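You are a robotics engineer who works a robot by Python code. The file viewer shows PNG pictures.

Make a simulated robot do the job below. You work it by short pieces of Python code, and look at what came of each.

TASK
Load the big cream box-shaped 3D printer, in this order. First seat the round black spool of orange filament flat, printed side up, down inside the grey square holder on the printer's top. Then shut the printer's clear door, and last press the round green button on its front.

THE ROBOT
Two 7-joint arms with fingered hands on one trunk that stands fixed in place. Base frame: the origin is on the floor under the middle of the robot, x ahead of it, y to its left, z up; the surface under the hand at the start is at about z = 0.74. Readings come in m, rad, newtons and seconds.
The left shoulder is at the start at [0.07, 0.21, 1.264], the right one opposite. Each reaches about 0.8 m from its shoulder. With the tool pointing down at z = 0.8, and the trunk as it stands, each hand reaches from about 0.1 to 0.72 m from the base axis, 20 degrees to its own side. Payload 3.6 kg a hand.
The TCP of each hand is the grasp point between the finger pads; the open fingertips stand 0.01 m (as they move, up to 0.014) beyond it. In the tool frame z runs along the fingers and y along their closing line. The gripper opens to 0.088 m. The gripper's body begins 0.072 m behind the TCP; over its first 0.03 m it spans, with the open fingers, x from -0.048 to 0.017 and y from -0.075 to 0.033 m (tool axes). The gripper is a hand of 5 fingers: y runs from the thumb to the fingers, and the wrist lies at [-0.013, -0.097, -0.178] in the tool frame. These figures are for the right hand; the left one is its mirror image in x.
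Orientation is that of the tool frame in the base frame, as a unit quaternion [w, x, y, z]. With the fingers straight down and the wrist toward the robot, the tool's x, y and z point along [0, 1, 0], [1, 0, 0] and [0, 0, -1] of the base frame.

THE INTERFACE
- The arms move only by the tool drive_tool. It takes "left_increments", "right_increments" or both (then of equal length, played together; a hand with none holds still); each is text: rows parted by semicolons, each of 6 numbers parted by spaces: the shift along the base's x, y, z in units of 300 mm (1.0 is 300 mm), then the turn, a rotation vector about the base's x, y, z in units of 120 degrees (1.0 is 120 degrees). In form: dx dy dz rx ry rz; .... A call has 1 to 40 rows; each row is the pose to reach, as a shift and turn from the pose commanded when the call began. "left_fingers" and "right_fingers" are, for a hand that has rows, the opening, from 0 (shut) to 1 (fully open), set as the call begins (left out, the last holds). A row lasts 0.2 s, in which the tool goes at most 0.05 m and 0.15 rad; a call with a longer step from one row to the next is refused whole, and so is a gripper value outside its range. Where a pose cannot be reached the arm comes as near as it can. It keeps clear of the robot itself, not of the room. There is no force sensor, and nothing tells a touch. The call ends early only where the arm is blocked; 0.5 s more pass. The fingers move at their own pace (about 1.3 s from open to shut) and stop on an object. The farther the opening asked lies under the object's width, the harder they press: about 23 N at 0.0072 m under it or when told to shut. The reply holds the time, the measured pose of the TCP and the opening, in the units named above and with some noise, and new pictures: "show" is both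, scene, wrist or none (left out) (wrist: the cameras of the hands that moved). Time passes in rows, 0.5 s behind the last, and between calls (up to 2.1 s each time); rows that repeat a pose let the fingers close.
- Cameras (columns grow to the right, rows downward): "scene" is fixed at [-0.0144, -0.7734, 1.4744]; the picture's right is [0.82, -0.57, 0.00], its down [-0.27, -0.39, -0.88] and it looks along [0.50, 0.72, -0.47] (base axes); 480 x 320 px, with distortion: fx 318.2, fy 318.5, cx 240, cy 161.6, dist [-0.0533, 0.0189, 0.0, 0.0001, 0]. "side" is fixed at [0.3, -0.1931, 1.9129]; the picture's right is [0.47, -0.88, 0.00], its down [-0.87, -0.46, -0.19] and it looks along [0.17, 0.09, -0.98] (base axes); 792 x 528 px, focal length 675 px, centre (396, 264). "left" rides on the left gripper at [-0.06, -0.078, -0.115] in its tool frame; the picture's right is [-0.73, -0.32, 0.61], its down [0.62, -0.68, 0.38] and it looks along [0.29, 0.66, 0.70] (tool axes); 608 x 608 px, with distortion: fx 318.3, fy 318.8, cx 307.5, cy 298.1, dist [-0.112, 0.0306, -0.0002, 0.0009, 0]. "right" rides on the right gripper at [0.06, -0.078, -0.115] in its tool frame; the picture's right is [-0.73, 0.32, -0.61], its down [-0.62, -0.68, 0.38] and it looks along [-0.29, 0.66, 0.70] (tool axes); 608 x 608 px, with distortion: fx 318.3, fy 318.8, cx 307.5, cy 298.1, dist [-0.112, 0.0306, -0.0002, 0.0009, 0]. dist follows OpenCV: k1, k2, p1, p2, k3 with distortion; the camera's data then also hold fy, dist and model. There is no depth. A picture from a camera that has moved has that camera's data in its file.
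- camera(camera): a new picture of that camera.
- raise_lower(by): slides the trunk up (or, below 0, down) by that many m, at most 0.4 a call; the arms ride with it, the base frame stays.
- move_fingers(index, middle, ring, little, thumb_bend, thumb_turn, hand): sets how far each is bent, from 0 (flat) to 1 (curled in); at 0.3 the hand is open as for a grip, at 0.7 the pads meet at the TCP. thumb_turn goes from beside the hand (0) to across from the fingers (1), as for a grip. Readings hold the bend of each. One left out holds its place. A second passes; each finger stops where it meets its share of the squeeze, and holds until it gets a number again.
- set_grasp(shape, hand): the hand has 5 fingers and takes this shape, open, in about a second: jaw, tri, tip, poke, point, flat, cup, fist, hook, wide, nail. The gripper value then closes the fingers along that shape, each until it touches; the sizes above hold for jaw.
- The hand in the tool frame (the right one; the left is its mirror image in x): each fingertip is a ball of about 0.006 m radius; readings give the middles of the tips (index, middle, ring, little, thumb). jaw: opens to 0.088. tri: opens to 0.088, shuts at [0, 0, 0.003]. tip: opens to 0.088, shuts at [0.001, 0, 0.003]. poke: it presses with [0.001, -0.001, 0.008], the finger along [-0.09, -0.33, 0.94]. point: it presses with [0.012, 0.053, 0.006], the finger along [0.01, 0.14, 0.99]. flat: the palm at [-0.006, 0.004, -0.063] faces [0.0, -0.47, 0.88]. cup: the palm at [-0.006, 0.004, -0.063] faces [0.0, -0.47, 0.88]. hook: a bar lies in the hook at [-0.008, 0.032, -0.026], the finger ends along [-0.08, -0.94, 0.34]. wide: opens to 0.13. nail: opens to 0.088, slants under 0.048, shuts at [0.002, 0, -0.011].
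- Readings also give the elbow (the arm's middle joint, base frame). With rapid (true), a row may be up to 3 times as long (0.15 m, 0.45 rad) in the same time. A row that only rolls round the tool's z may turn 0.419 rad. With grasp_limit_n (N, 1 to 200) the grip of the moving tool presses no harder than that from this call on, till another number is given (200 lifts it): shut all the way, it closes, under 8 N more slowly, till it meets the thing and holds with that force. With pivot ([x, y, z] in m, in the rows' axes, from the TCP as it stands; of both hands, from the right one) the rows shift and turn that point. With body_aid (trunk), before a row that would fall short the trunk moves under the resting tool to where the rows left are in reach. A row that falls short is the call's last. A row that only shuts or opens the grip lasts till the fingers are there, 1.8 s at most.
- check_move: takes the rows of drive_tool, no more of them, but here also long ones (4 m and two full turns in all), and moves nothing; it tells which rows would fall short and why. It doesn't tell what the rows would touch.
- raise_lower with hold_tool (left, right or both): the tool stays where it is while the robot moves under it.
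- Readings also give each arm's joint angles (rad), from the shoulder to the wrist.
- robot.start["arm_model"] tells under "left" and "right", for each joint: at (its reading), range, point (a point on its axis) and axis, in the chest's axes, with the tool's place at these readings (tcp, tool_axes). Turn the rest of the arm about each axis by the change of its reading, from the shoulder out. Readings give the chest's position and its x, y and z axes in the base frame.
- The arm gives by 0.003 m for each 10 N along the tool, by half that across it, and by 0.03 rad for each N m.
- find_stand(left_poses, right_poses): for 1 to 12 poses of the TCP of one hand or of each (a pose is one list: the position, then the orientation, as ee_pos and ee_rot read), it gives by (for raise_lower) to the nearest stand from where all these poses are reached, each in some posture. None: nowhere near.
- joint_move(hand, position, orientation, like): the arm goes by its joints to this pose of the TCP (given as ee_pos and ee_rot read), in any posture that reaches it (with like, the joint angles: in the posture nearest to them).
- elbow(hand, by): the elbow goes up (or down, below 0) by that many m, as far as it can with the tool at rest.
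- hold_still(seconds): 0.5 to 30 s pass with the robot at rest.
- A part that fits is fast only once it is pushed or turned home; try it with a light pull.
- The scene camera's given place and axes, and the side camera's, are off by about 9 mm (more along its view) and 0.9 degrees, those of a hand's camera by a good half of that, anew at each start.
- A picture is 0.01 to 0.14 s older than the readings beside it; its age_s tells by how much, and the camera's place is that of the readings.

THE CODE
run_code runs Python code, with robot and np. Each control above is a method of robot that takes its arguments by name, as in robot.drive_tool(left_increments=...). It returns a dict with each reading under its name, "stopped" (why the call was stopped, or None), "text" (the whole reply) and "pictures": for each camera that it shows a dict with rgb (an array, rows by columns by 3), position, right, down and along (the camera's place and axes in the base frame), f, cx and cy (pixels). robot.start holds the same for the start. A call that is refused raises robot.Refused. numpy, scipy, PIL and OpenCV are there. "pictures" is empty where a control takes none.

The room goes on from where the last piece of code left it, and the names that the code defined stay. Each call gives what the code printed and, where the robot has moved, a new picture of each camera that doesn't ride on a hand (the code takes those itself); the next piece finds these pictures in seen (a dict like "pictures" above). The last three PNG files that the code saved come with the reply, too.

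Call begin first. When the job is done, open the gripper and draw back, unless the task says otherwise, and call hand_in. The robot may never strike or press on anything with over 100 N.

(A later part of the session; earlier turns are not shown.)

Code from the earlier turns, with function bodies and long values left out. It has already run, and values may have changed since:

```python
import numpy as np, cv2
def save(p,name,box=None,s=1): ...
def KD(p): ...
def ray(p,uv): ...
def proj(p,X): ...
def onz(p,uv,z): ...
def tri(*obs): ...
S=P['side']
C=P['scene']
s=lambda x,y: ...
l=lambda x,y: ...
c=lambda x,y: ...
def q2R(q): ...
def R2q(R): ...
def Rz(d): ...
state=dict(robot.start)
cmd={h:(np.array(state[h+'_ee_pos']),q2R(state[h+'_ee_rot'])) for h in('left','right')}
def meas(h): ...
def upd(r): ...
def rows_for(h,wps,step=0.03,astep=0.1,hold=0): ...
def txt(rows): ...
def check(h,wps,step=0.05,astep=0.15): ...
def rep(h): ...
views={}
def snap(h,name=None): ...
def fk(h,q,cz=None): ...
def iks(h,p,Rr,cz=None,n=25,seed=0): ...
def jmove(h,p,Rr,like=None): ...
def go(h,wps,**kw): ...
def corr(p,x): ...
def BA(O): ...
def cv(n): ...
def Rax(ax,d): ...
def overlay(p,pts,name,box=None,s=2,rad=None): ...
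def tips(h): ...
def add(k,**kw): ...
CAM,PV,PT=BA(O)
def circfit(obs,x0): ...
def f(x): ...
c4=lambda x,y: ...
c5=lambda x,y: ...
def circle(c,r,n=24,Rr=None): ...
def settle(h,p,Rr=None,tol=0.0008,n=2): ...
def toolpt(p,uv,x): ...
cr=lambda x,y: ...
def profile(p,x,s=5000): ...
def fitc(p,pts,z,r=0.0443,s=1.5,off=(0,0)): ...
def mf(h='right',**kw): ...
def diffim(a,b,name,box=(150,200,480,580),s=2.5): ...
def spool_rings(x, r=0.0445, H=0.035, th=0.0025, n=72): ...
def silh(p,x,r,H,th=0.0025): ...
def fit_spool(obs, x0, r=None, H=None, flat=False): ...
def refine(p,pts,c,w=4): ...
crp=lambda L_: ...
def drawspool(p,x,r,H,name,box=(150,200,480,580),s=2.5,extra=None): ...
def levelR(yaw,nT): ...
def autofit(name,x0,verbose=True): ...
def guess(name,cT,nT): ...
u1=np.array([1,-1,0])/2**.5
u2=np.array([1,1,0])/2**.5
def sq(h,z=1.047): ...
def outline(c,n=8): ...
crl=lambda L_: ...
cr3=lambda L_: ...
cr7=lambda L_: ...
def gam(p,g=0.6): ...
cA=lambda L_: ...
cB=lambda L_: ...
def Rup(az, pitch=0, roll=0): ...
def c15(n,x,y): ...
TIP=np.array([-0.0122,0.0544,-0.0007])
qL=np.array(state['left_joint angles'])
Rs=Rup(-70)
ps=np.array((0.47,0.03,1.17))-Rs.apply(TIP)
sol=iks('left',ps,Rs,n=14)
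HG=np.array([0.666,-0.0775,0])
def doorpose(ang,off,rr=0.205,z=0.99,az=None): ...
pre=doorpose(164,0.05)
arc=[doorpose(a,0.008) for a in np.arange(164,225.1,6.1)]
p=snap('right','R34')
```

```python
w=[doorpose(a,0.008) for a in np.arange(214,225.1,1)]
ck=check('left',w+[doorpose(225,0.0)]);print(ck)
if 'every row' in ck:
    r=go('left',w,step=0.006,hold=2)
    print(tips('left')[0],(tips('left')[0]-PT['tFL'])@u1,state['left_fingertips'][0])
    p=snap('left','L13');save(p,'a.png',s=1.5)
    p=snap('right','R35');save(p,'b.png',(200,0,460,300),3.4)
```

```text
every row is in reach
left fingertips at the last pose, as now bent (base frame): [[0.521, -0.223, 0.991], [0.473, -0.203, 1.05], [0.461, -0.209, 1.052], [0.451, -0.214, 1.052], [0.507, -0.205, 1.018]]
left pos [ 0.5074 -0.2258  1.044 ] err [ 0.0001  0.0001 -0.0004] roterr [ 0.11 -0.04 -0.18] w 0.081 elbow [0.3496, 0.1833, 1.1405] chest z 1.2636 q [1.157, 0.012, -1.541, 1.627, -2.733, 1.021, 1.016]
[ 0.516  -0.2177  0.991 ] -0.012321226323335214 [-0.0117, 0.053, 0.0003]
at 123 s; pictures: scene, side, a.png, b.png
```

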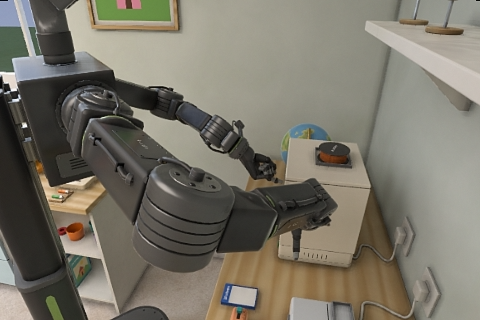

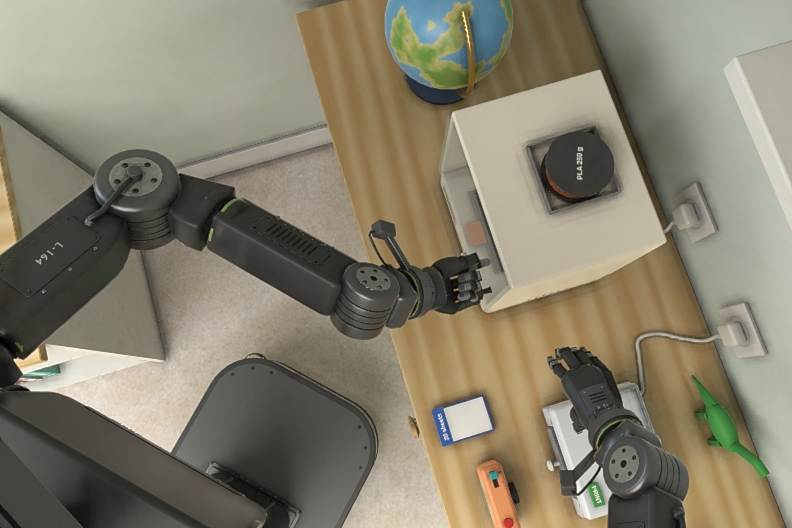

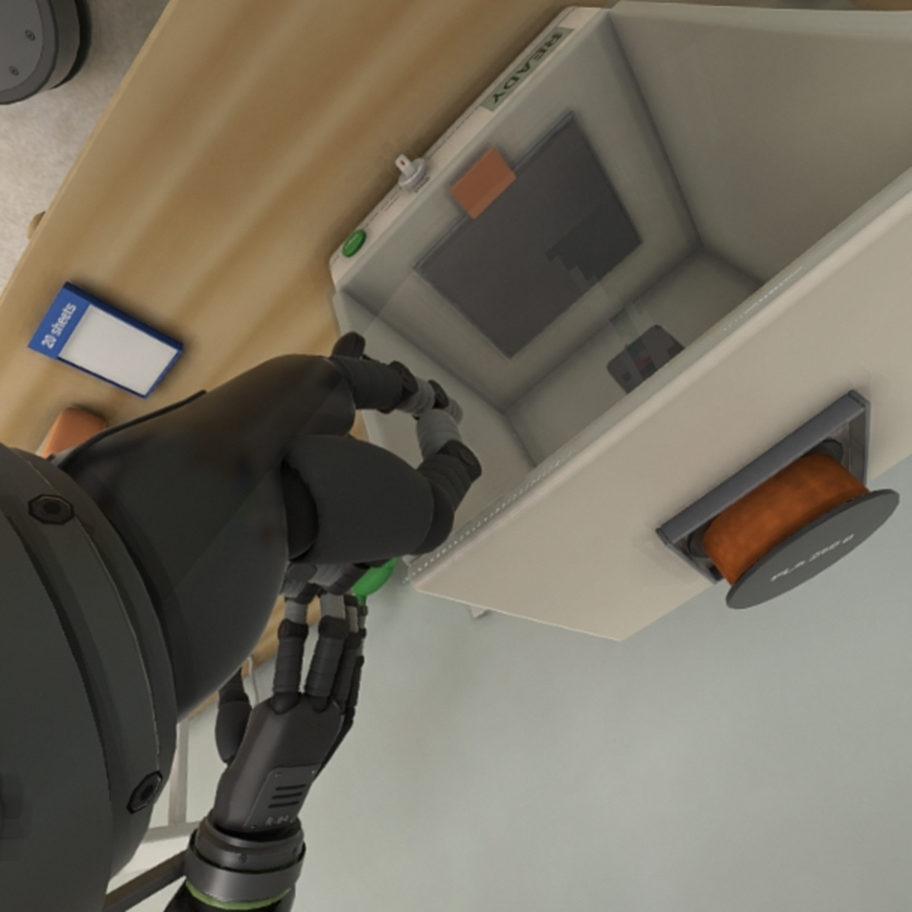

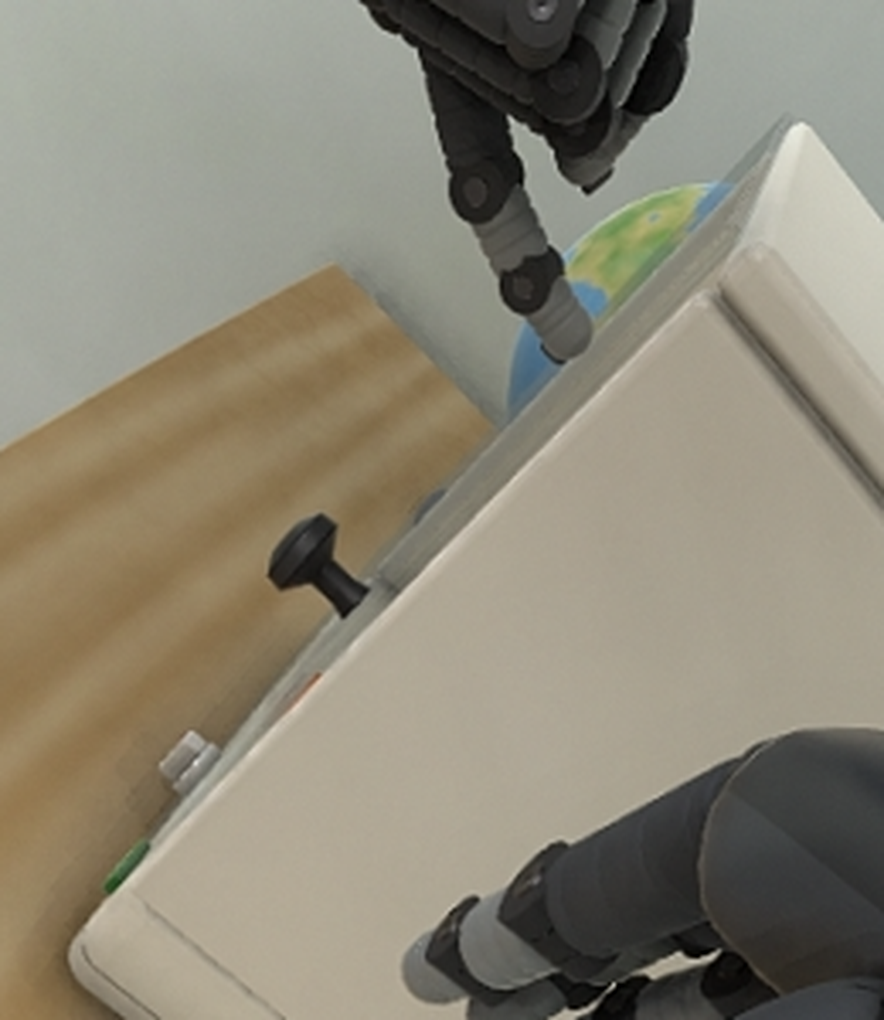

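```python
r=go('left',[doorpose(225,0.005)],step=0.001,hold=2)
print((tips('left')[0]-PT['tFL'])@u1,state['left_fingertips'][0])
p=snap('right','R36');diffim(views['R35'],p,'a.png',(200,0,460,300),3.4)
r=go('left',[doorpose(225,0.02),doorpose(225,0.07)],step=0.008,hold=3)
p=snap('right','R37');diffim(views['R36'],p,'b.png',(200,0,460,300),3.4)
p=snap('left','L14');save(p,'c.png',s=1.5)
```

```text
left pos [ 0.5093 -0.2271  1.0447] err [-0.0001  0.0009  0.0003] roterr [0.15 0.06 0.08] w 0.0001 elbow [0.3522, 0.1839, 1.1378] chest z 1.2636 q [1.161, 0.005, -1.539, 1.613, -2.726, 1.019, 1.011]
-0.01020881227452987 [-0.0117, 0.053, 0.0003]
left pos [ 0.464  -0.1827  1.0439] err [ 0.0006 -0.0006 -0.0005] roterr [ 0.11 -0.04 -0.03] w 0.0001 elbow [0.3496, 0.2267, 1.1302] chest z 1.2632 q [1.126, 0.15, -1.567, 1.902, -2.805, 1.143, 1.098]
at 127 s; pictures: scene, side, a.png, b.png, c.png
```

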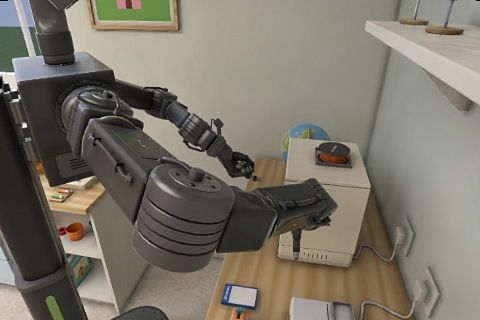

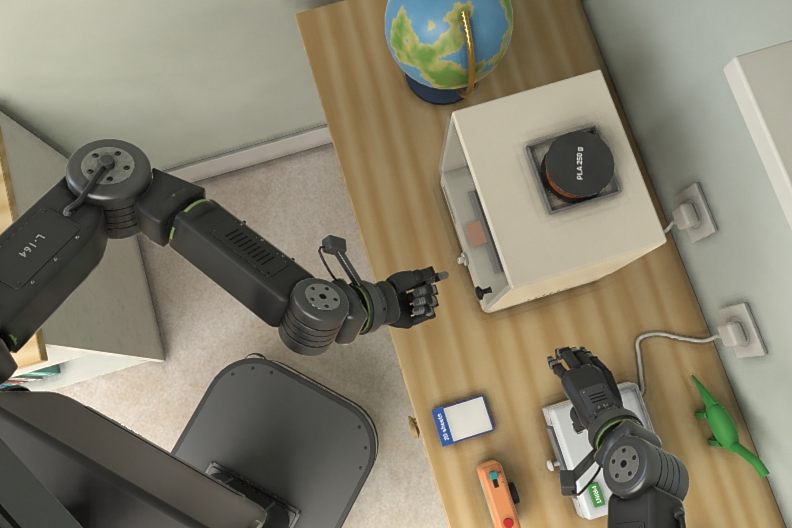

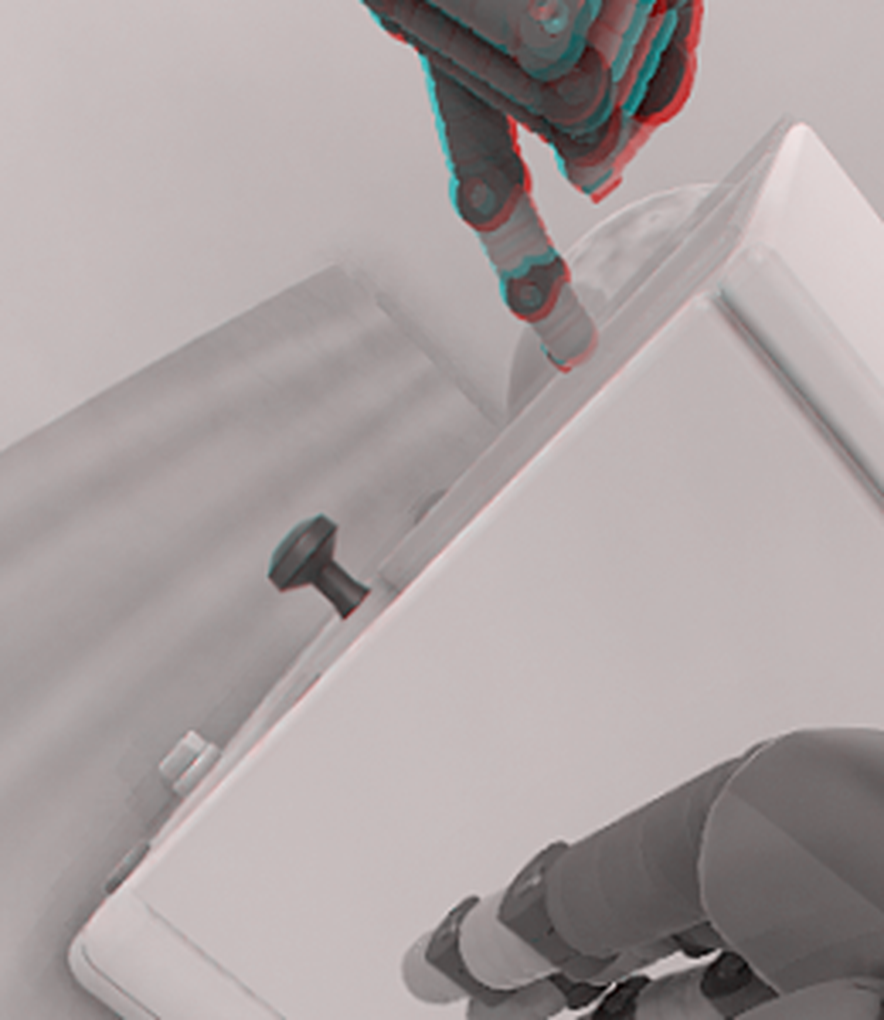

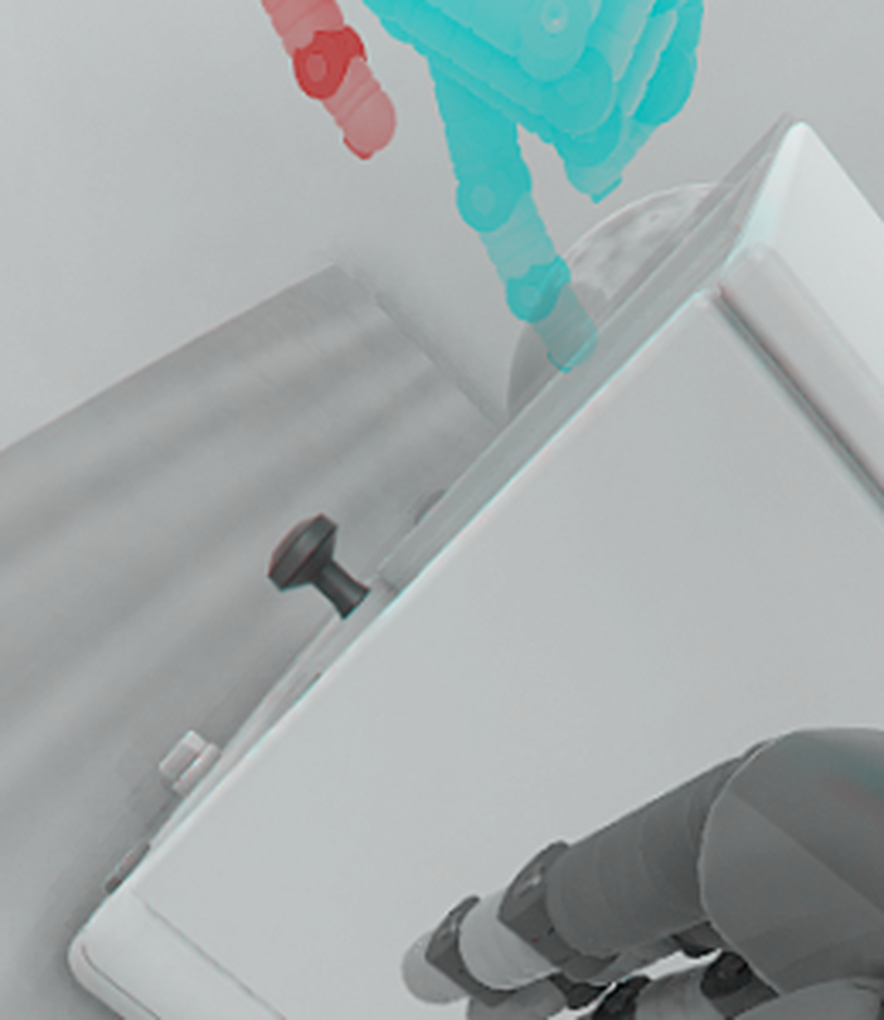

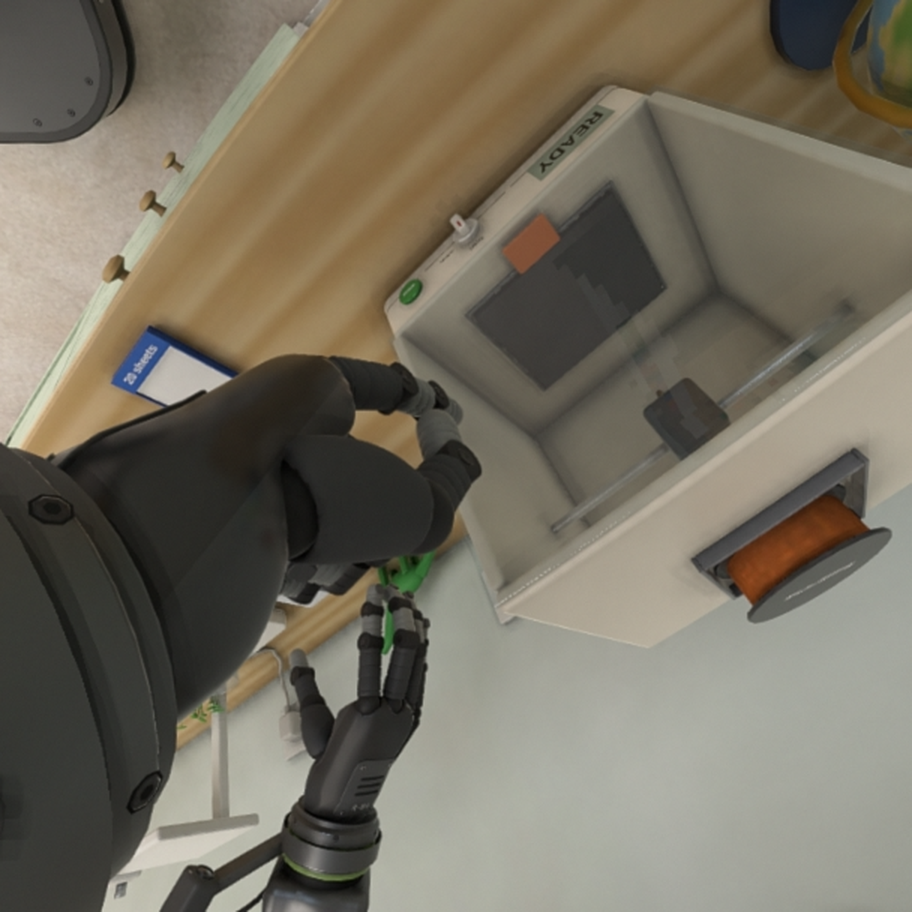

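```python
kn=tri((cv('R37'),(200+302/3.4,550/3.4)),(corr(seen['side'],CAM['S']),(480,293)));print('knob',kn)
for k in (PT['knob'],kn[0]): d=k-HG;print(np.hypot(d[0],d[1]),np.degrees(np.arctan2(d[1],d[0]))%360)
print('green',tri(c15('L14',411,292),c15('L13',353,243),c15('R10',414,424),c15('R9',371,619),c15('R16',523,534)))
BT=PT['green'].copy()
def btpose(off,az=-45,pitch=0,roll=0,dz=0):
    Rr=Rup(az,pitch,roll);return BT-u1*off+[0,0,dz]-Rr.apply(TIP),Rr
for az,roll in ((-45,0),(-50,0),(-50,15),(-50,-15)):
    print(az,roll,check('left',[btpose(0.07,az,0,roll,0.2),btpose(0.06,az,0,roll),btpose(0.0,az,0,roll)]))
```

```text
knob (array([ 0.4844, -0.2319,  0.918 ]), array([0.0004, 0.0004]))
0.24005594259108104 159.49175737642616
0.23832901791195077 220.3666720467589
green (array([ 0.5122, -0.2365,  0.7679]), array([0.0021, 0.0019, 0.0015, 0.0012, 0.0016]))
-45 0 left hand would fall short: row 2, 3, 4, 5, 6, 7, 8 (row 2: joint 5 at its end (1 is at the shoulder); short by 0.006 m and 0.0 rad; another posture of the arm reaches the last pose; with body_aid the robot looks for a place from which the rows are in reach)
left fingertips at the last pose, as now bent (base frame): [[0.51, -0.236, 0.77], [0.462, -0.216, 0.829], [0.45, -0.221, 0.831], [0.44, -0.226, 0.831], [0.496, -0.217, 0.797]]
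-50 0 left hand would fall short: row 3, 4, 5, 6, 7, 8 (row 3: joint 5 at its end (1 is at the shoulder); short by 0.032 m and 0.035 rad; another posture of the arm reaches the last pose; with body_aid the robot looks for a place from which the rows are in reach)
left fingertips at the last pose, as now bent (base frame): [[0.51, -0.236, 0.77], [0.464, -0.212, 0.829], [0.451, -0.216, 0.831], [0.442, -0.22, 0.831], [0.498, -0.216, 0.797]]
-50 15 left hand would fall short: row 4, 5, 6, 7, 8, 9 (row 4: joint 2, 5 at its end (1 is at the shoulder); short by 0.019 m and 0.0 rad; another posture of the arm reaches the last pose; with body_aid the robot looks for a place from which the rows are in reach)
left fingertips at the last pose, as now bent (base frame): [[0.51, -0.236, 0.77], [0.453, -0.221, 0.822], [0.44, -0.226, 0.82], [0.43, -0.23, 0.818], [0.492, -0.221, 0.797]]
-50 -15 every row is in reach
left fingertips at the last pose, as now bent (base frame): [[0.511, -0.235, 0.77], [0.477, -0.201, 0.832], [0.464, -0.205, 0.837], [0.455, -0.209, 0.84], [0.504, -0.211, 0.795]]
at 127 s; pictures: scene, side
```

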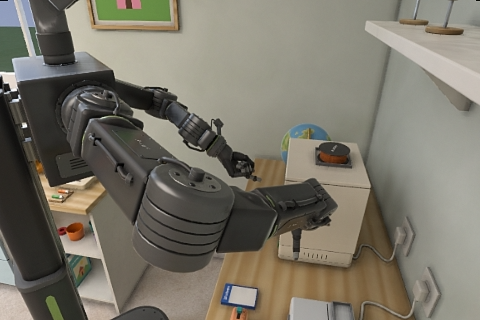

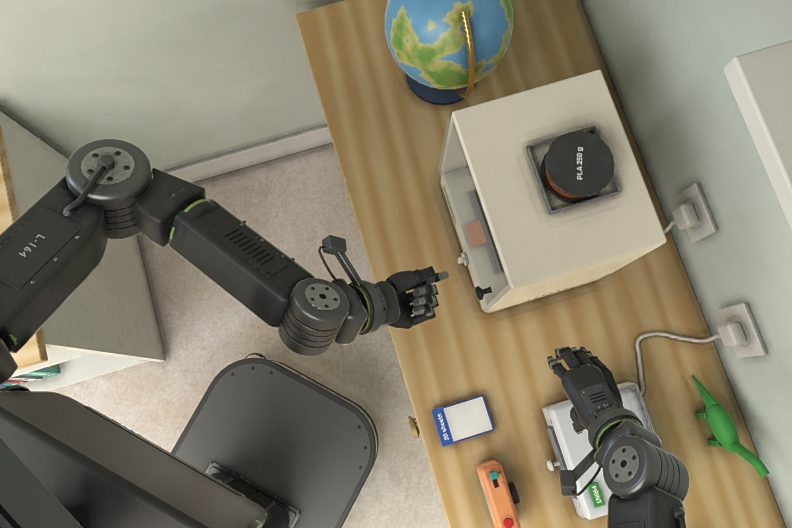

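```python
BT=np.array([0.5108,-0.2354,0.7685])
TIP=np.array([-0.012,0.0537,0.0])
A=dict(az=-48,roll=-15)
w=[btpose(0.075,dz=0.2,**A),btpose(0.07,dz=0.03,**A),btpose(0.05,**A),btpose(0.03,**A)]
ck=check('left',w+[btpose(-0.002,**A)]);print(ck)
if 'every row' not in ck:
    A=dict(az=-50,roll=-18);w=[btpose(0.075,dz=0.2,**A),btpose(0.07,dz=0.03,**A),btpose(0.05,**A),btpose(0.03,**A)]
    ck=check('left',w+[btpose(-0.002,**A)]);print(ck)
if 'every row' in ck:
    r=go('left',w[:2],step=0.02,astep=0.06,hold=1)
    r=go('left',w[2:],step=0.008,hold=2)
    tp_=tips('left')[0];print(tp_,(tp_-BT)@u1,(tp_-BT)@u2,(tp_-BT)[2])
    p=snap('right','R38');overlay(cv('R38'),[tp_,BT],'a.png',(120,130,340,350),4.4,0.006)
    p=snap('left','L15');overlay(cv('L15'),[tp_,BT],'b.png',(170,120,450,400),3.5,0.006)
    overlay(corr(snap('side'),CAM['S']),[tp_,BT],'c.png',(410,240,530,340),8,0.006)
```

```text
every row is in reach
left fingertips at the last pose, as now bent (base frame): [[0.512, -0.237, 0.769], [0.477, -0.204, 0.831], [0.465, -0.208, 0.837], [0.456, -0.212, 0.839], [0.504, -0.213, 0.795]]
left pos [ 0.4639 -0.1831  0.8545] err [0.0009 0.0013 0.001 ] roterr [ 0.3  -0.09 -0.06] w 0.0001 elbow [0.2378, 0.2205, 1.0049] chest z 1.2638 q [0.548, 0.129, -1.319, 1.426, -2.866, 0.548, 0.674]
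left pos [ 0.4919 -0.2112  0.8238] err [0.0006 0.0014 0.0003] roterr [ 0.3  -0.09 -0.06] w 0.0001 elbow [0.2514, 0.1756, 1.0159] chest z 1.2638 q [0.609, -0.023, -1.356, 1.101, -2.777, 0.387, 0.613]
[ 0.4904 -0.2128  0.7696] -0.030448002414576365 0.0015768094043693347 0.001066554774579509
at 132 s; pictures: scene, side, a.png, b.png, c.png
```

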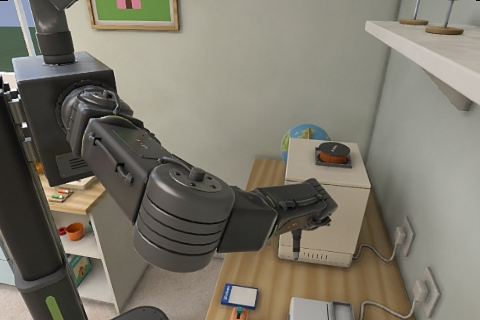

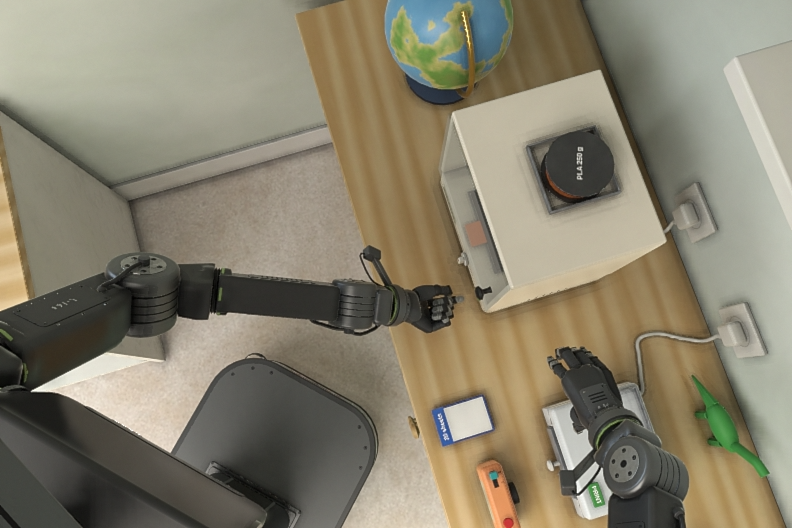

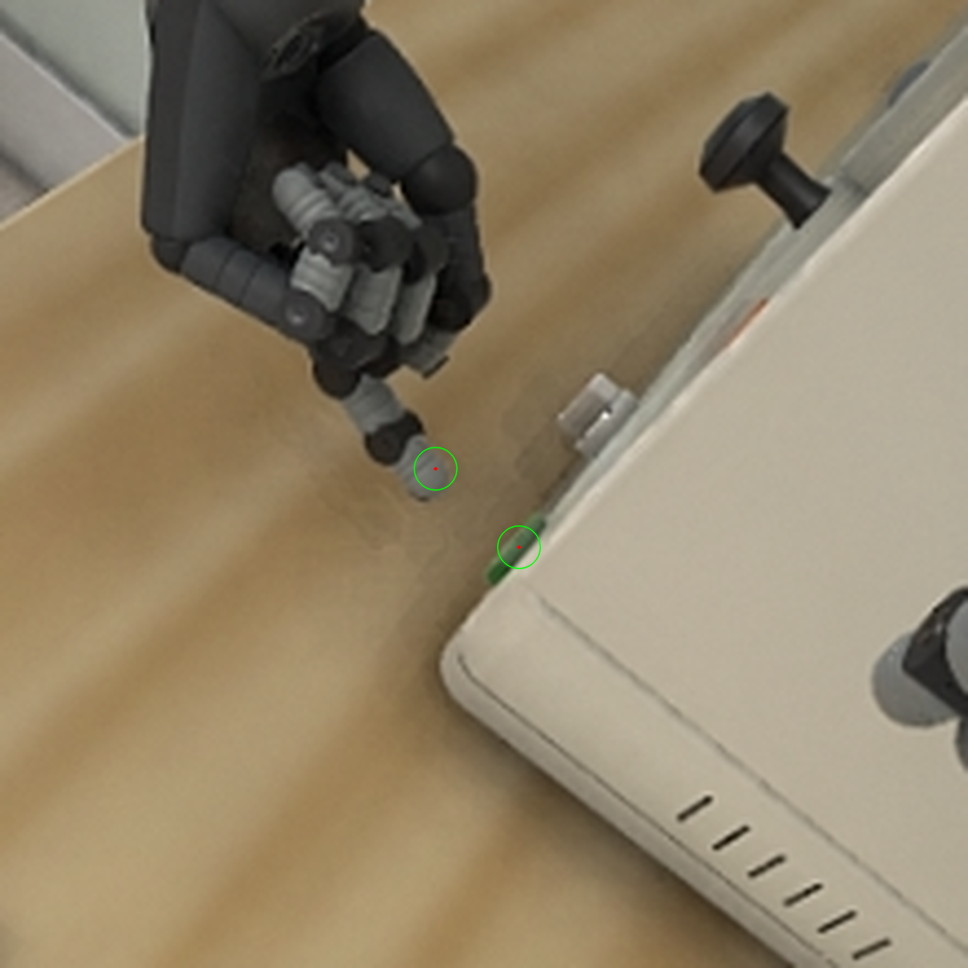

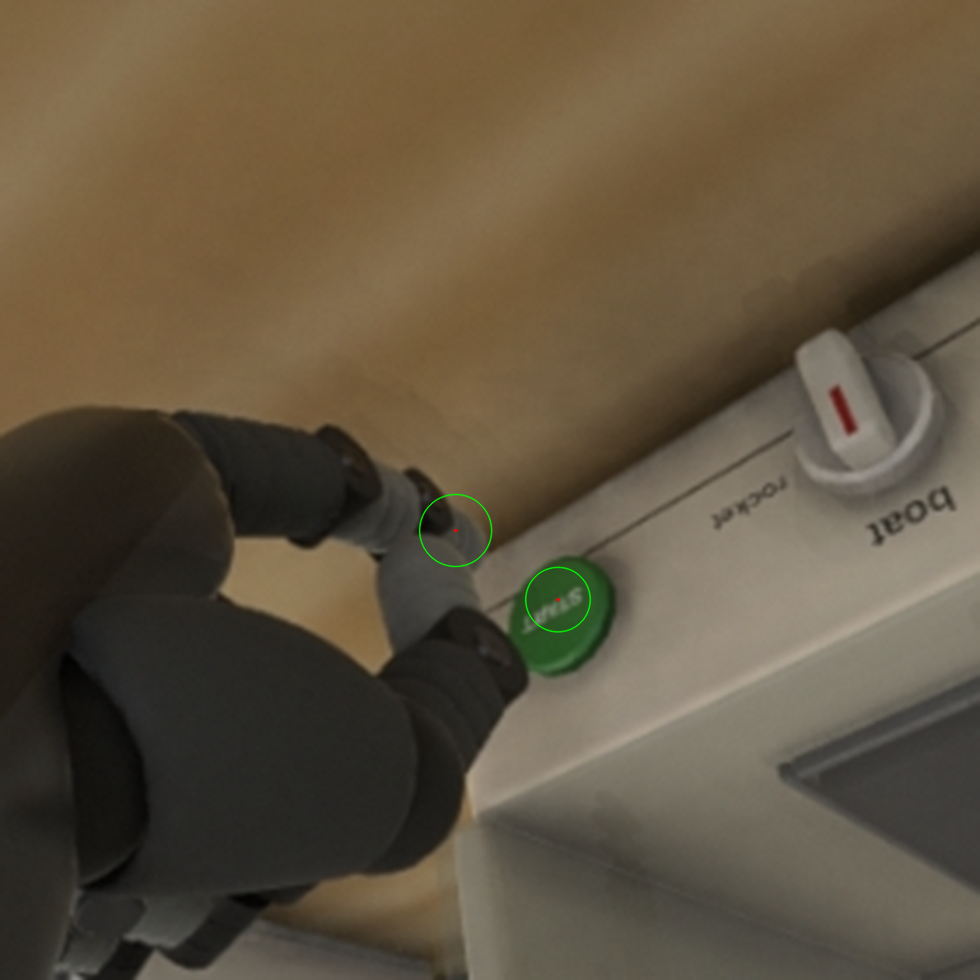

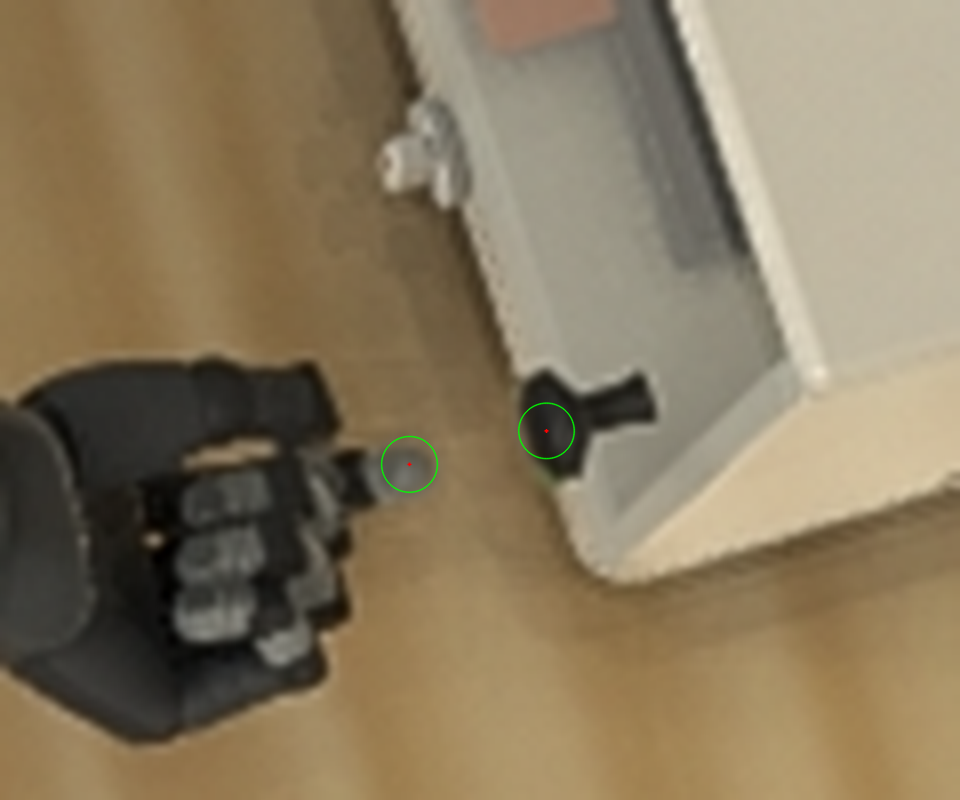

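```python
def press_to(off,step=0.002,hold=1):
    pp,Rr=btpose(off,**A);r=go('left',[(pp-0.0012*u2,Rr)],step=step,hold=hold)
    tp_=tips('left')[0];print('tip',(tp_-BT)@u1,(tp_-BT)@u2,(tp_-BT)[2],state['left_fingertips'][0])
press_to(0.010,step=0.004)
snap('left','L16');snap('right','R39')
press_to(0.002,step=0.0015)
snap('left','L17');snap('right','R40')
save(np.hstack([views['L16']['rgb'],views['L17']['rgb']]),'a.png',s=1.2)
save(np.hstack([views[n]['rgb'][190:290,190:290] for n in ('R39','R40')]),'b.png',s=6)
```

```text
left pos [ 0.5045 -0.2279  0.8233] err [-0.0001 -0.0003 -0.0002] roterr [ 0.23 -0.12 -0.08] w 0.0001 elbow [0.2598, 0.1535, 1.0299] chest z 1.2638 q [0.658, -0.096, -1.384, 0.974, -2.709, 0.339, 0.585]
tip -0.009656935720427163 -0.0013443649389760627 0.0005675282594573838 [-0.0117, 0.053, 0.0003]
left pos [ 0.51   -0.2311  0.8231] err [-0.0003  0.0022 -0.0004] roterr [ 0.43  0.05 -0.01] w 0.0805 elbow [0.2646, 0.1427, 1.0356] chest z 1.264 q [0.681, -0.126, -1.403, 0.916, -2.663, 0.318, 0.569]
tip -0.0037548553677799277 0.0003005093834801794 0.0003668915282788454 [-0.0117, 0.053, 0.0003]
at 136 s; pictures: scene, side, a.png, b.png
```

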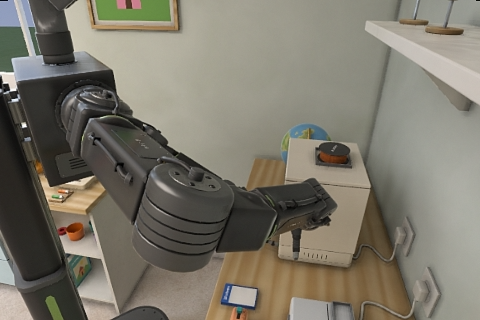

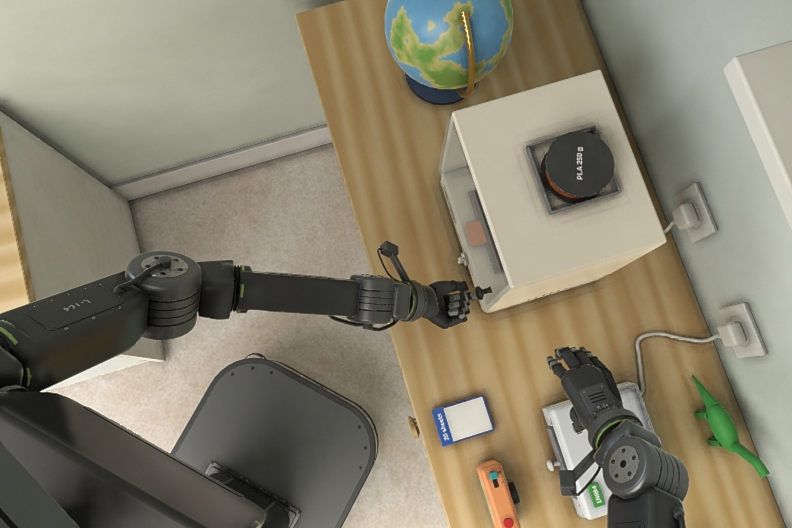

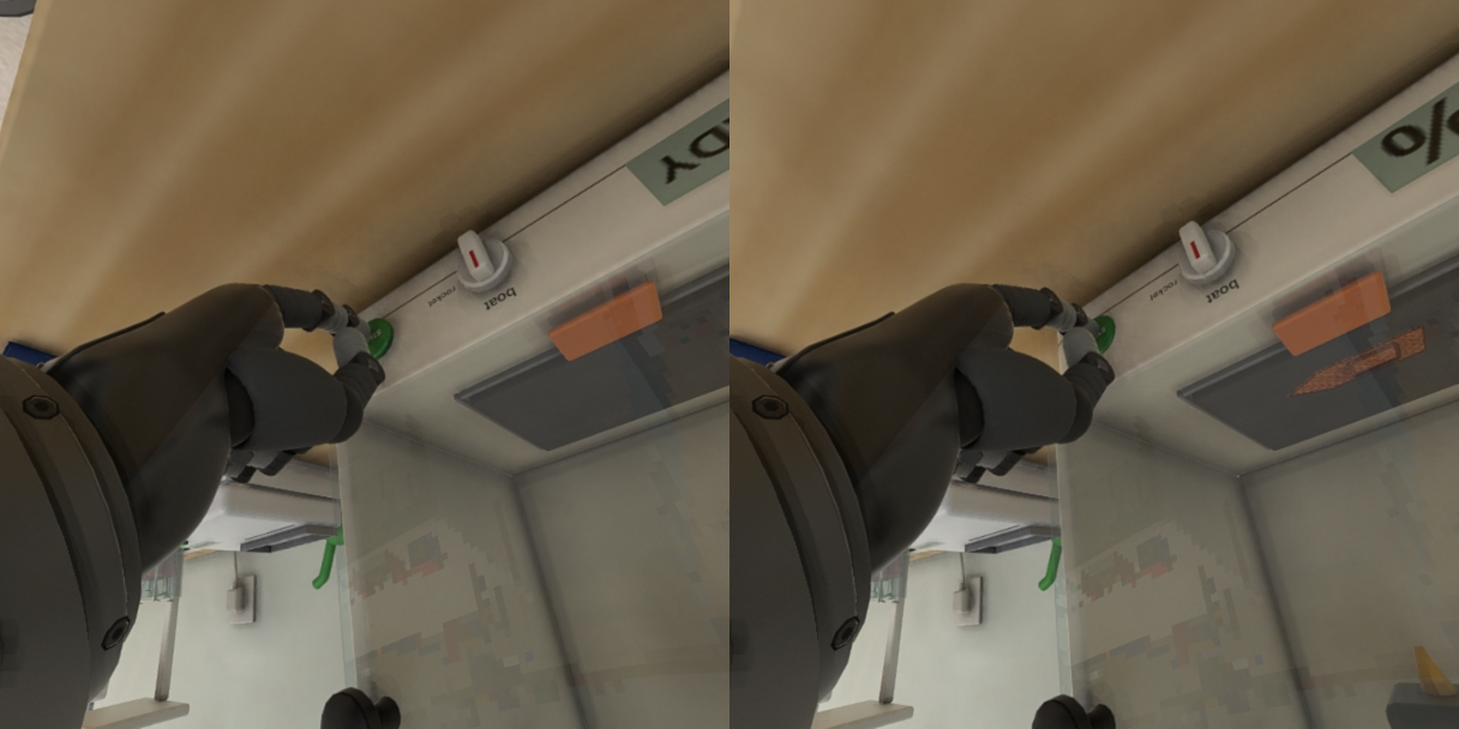

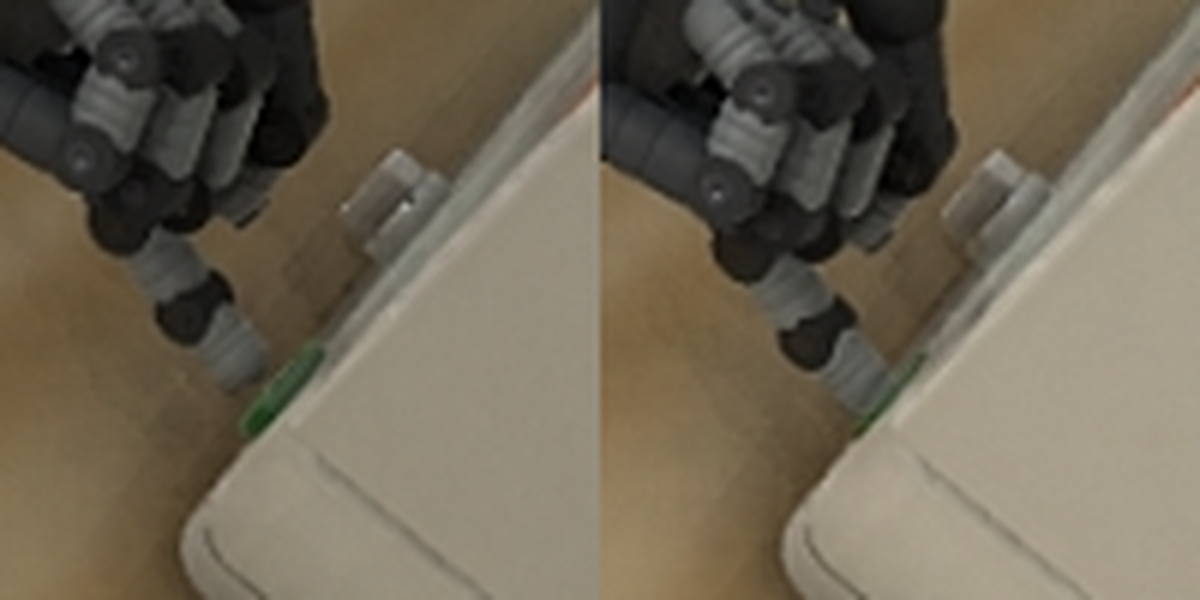

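```python
press_to(0.05,step=0.01,hold=0)
w=[btpose(0.08,dz=0.03,**A),btpose(0.17,dz=0.2,az=-60,roll=-18)]
ck=check('left',w);print(ck)
if 'every row' in ck: r=go('left',w,step=0.025,hold=2)
p=snap('left','L18');save(np.rot90(p['rgb'],2).copy(),'a.png',s=1.5)
```

```text
left pos [ 0.4773 -0.199   0.8242] err [0.001  0.0003 0.0007] roterr [-0.02  0.04 -0.14] w 0.0 elbow [0.2374, 0.1924, 1.0073] chest z 1.264 q [0.553, 0.033, -1.319, 1.206, -2.817, 0.424, 0.602]
tip -0.04927338082252394 -0.0004167275734177605 0.0014794437454844767 [-0.0117, 0.053, 0.0003]
every row is in reach
left fingertips at the last pose, as now bent (base frame): [[0.391, -0.115, 0.969], [0.366, -0.074, 1.031], [0.354, -0.076, 1.037], [0.344, -0.078, 1.04], [0.389, -0.09, 0.994]]
left pos [ 0.3949 -0.1123  1.0237] err [-0.0002  0.0003  0.0004] roterr [0.19 0.16 0.24] w 0.0 elbow [0.2631, 0.3318, 1.0557] chest z 1.2647 q [0.702, 0.49, -1.222, 2.18, -2.45, 0.92, 0.592]
at 141 s; pictures: scene, side, a.png
```

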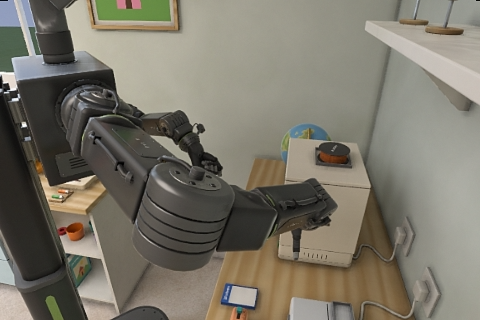

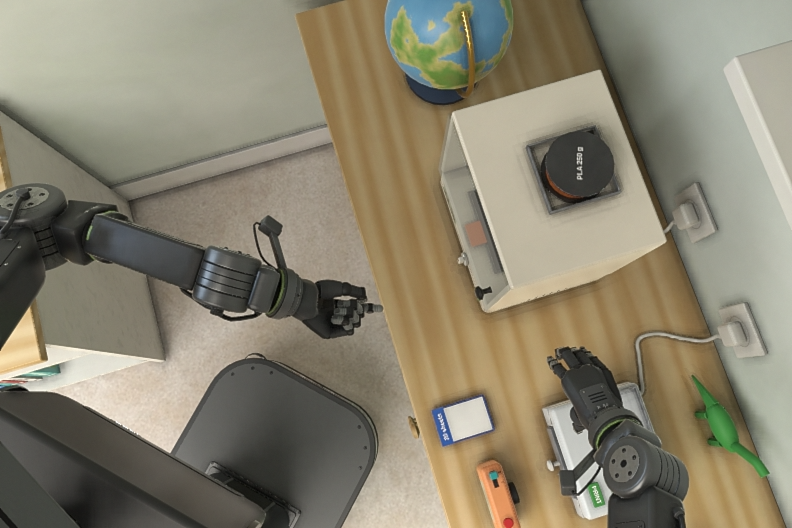

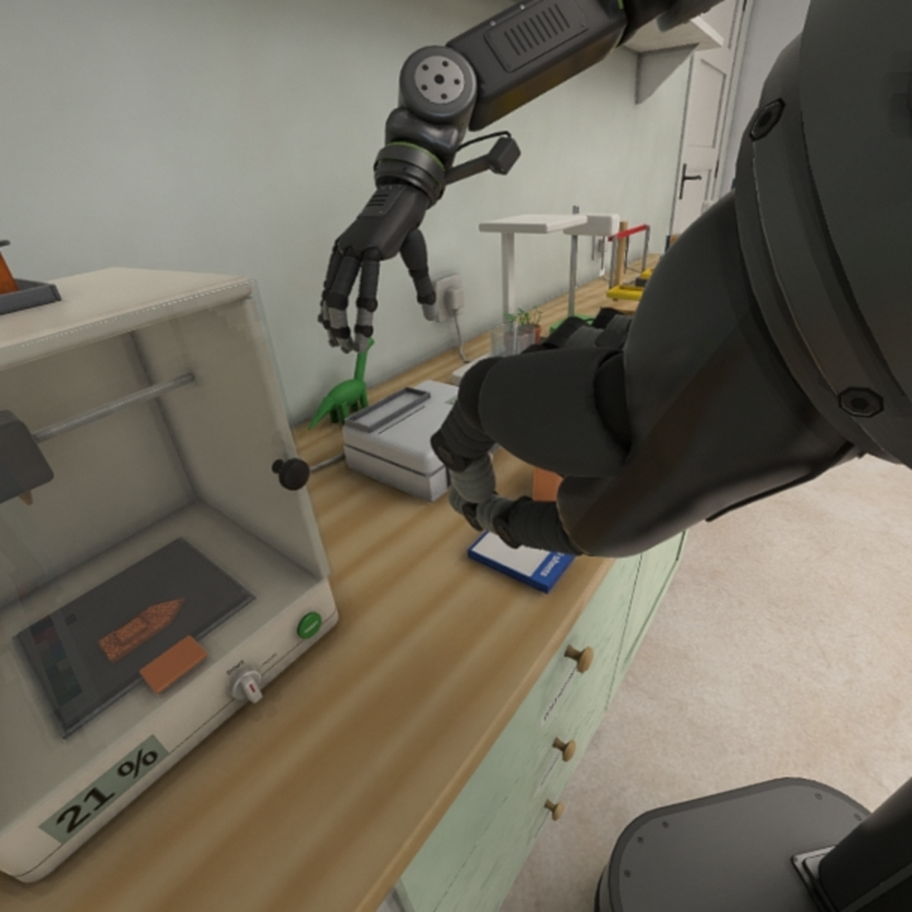

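```python
w=[(cmd['left'][0]+[-0.02,0.05,0.06],None)]
ck=check('left',w);print(ck)
if 'every row' in ck: r=go('left',w,step=0.025,hold=1)
r=upd(robot.set_grasp(shape='jaw',hand='left'))
w=[((0.31,-0.42,1.10),None)]
ck=check('right',w);print(ck)
if 'every row' in ck: r=go('right',w,step=0.025,hold=2)
print(state['left_grip_width'],state['right_grip_width'])
p=snap('left','L19');save(np.rot90(p['rgb'],2).copy(),'a.png',s=1.5)
p=snap('right','R41');save(p,'b.png',s=1.5)
diffim(S,snap('side'),'c.png',(280,0,792,528),1.8)
```

```text
every row is in reach
left fingertips at the last pose, as now bent (base frame): [[0.371, -0.065, 1.029], [0.346, -0.024, 1.091], [0.334, -0.026, 1.097], [0.324, -0.028, 1.1], [0.369, -0.04, 1.054]]
left pos [ 0.3754 -0.0647  1.0828] err [ 0.0003 -0.0021 -0.0005] roterr [0.16 0.24 0.16] w 0.0 elbow [0.2582, 0.373, 1.0825] chest z 1.2647 q [0.761, 0.642, -1.112, 2.41, -2.309, 1.023, 0.651]
every row is in reach
right fingertips at the last pose, as now bent (base frame): [[0.341, -0.382, 1.098], [0.352, -0.39, 1.098], [0.362, -0.399, 1.101], [0.37, -0.411, 1.117], [0.275, -0.454, 1.1]]
right pos [ 0.3103 -0.4197  1.1024] err [0.0003 0.0003 0.0024] roterr [-0.06  0.15 -0.18] w 0.0821 elbow [-0.0441, -0.4937, 1.2996] chest z 1.2651 q [1.312, 2.059, -1.36, 2.149, 2.124, -1.014, -0.834]
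0.0857 0.0821
at 150 s; pictures: scene, side, a.png, b.png, c.png
```

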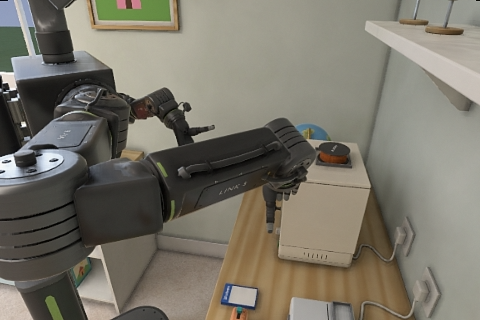

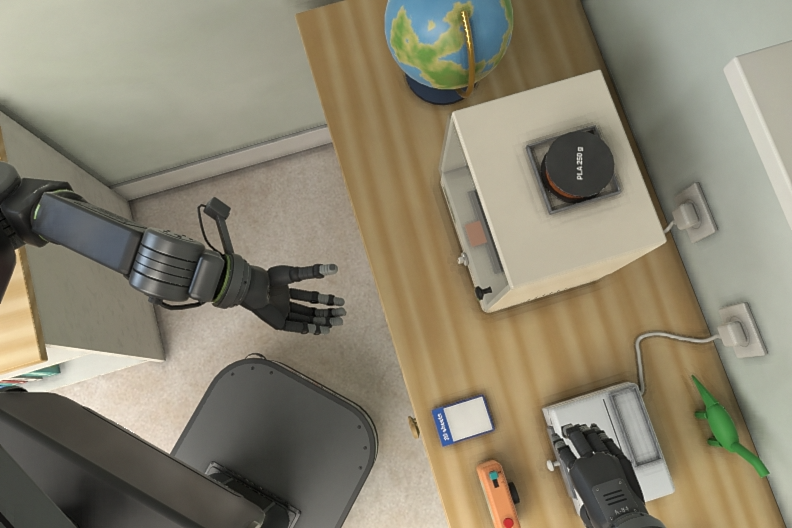

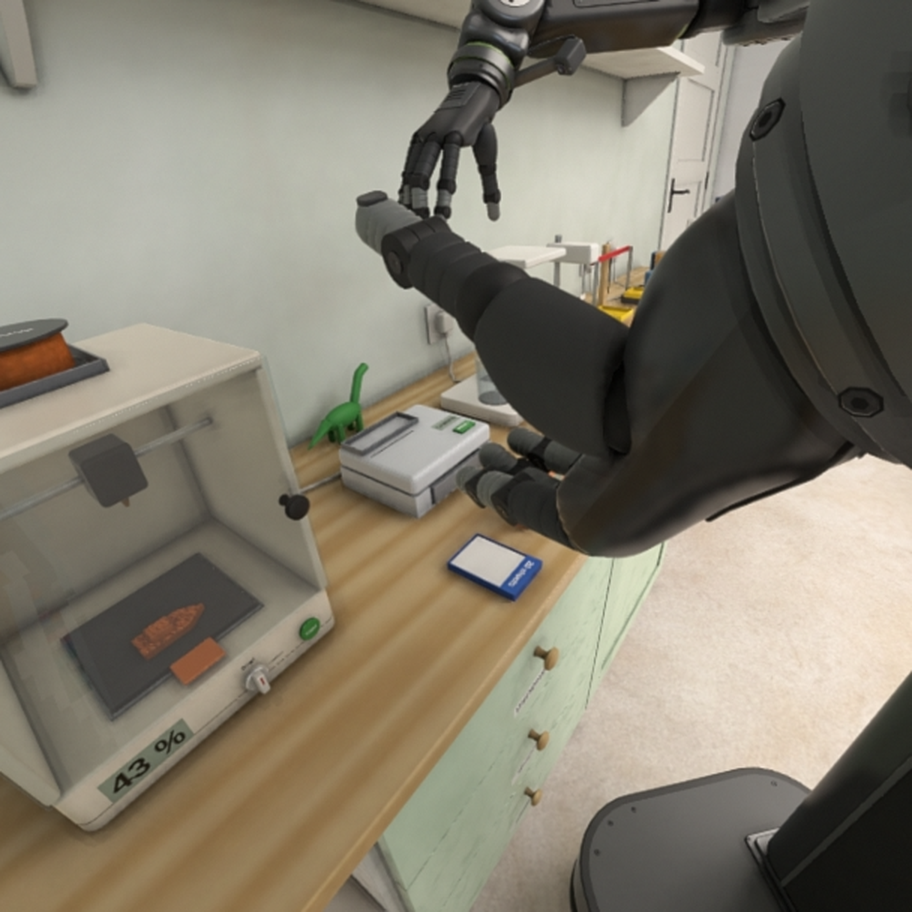

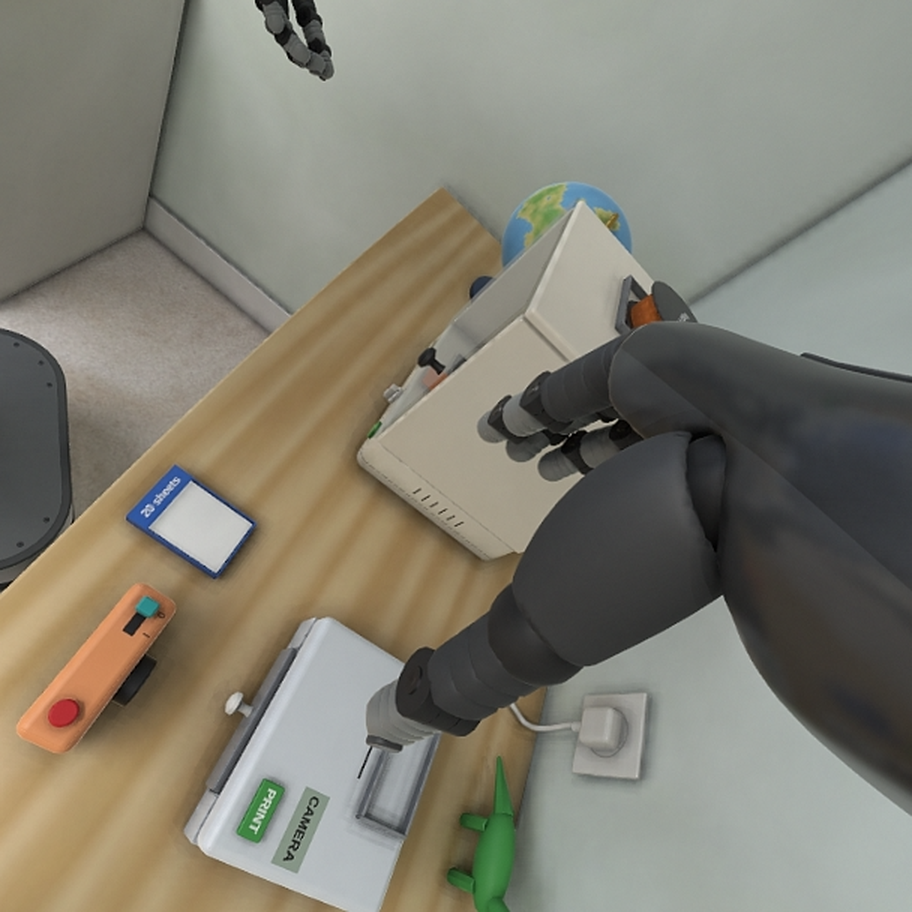

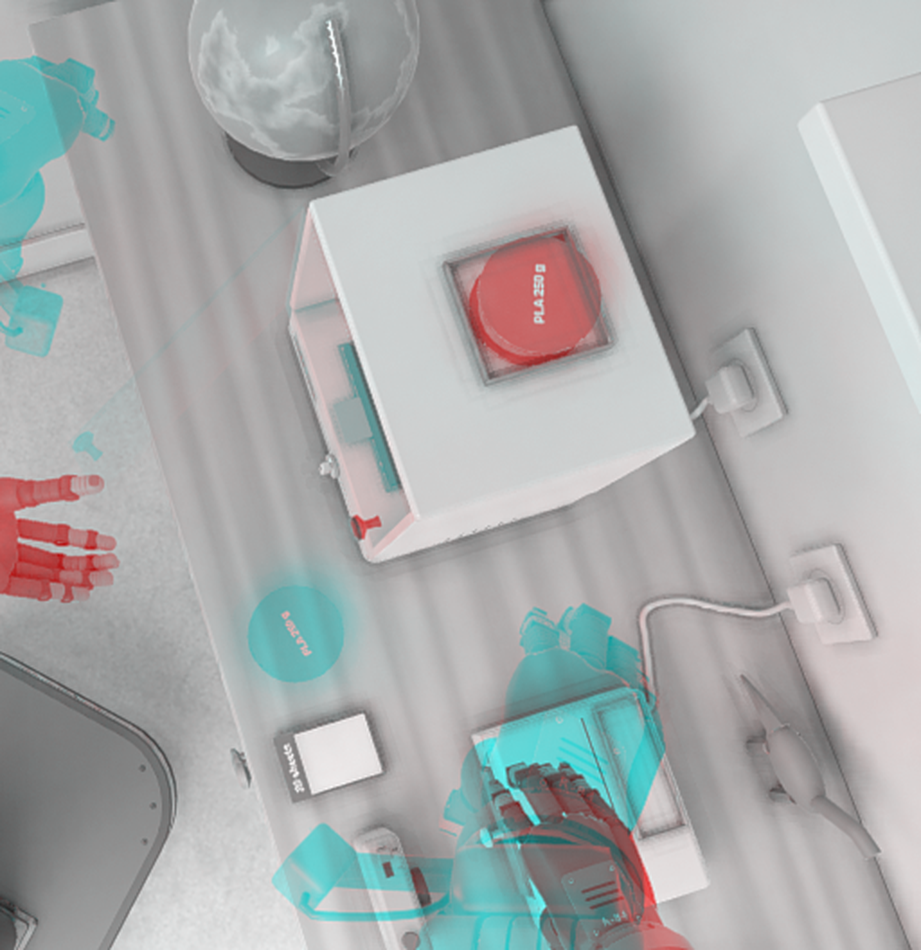

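Request:
hand_in()

```text
Handed in.
```

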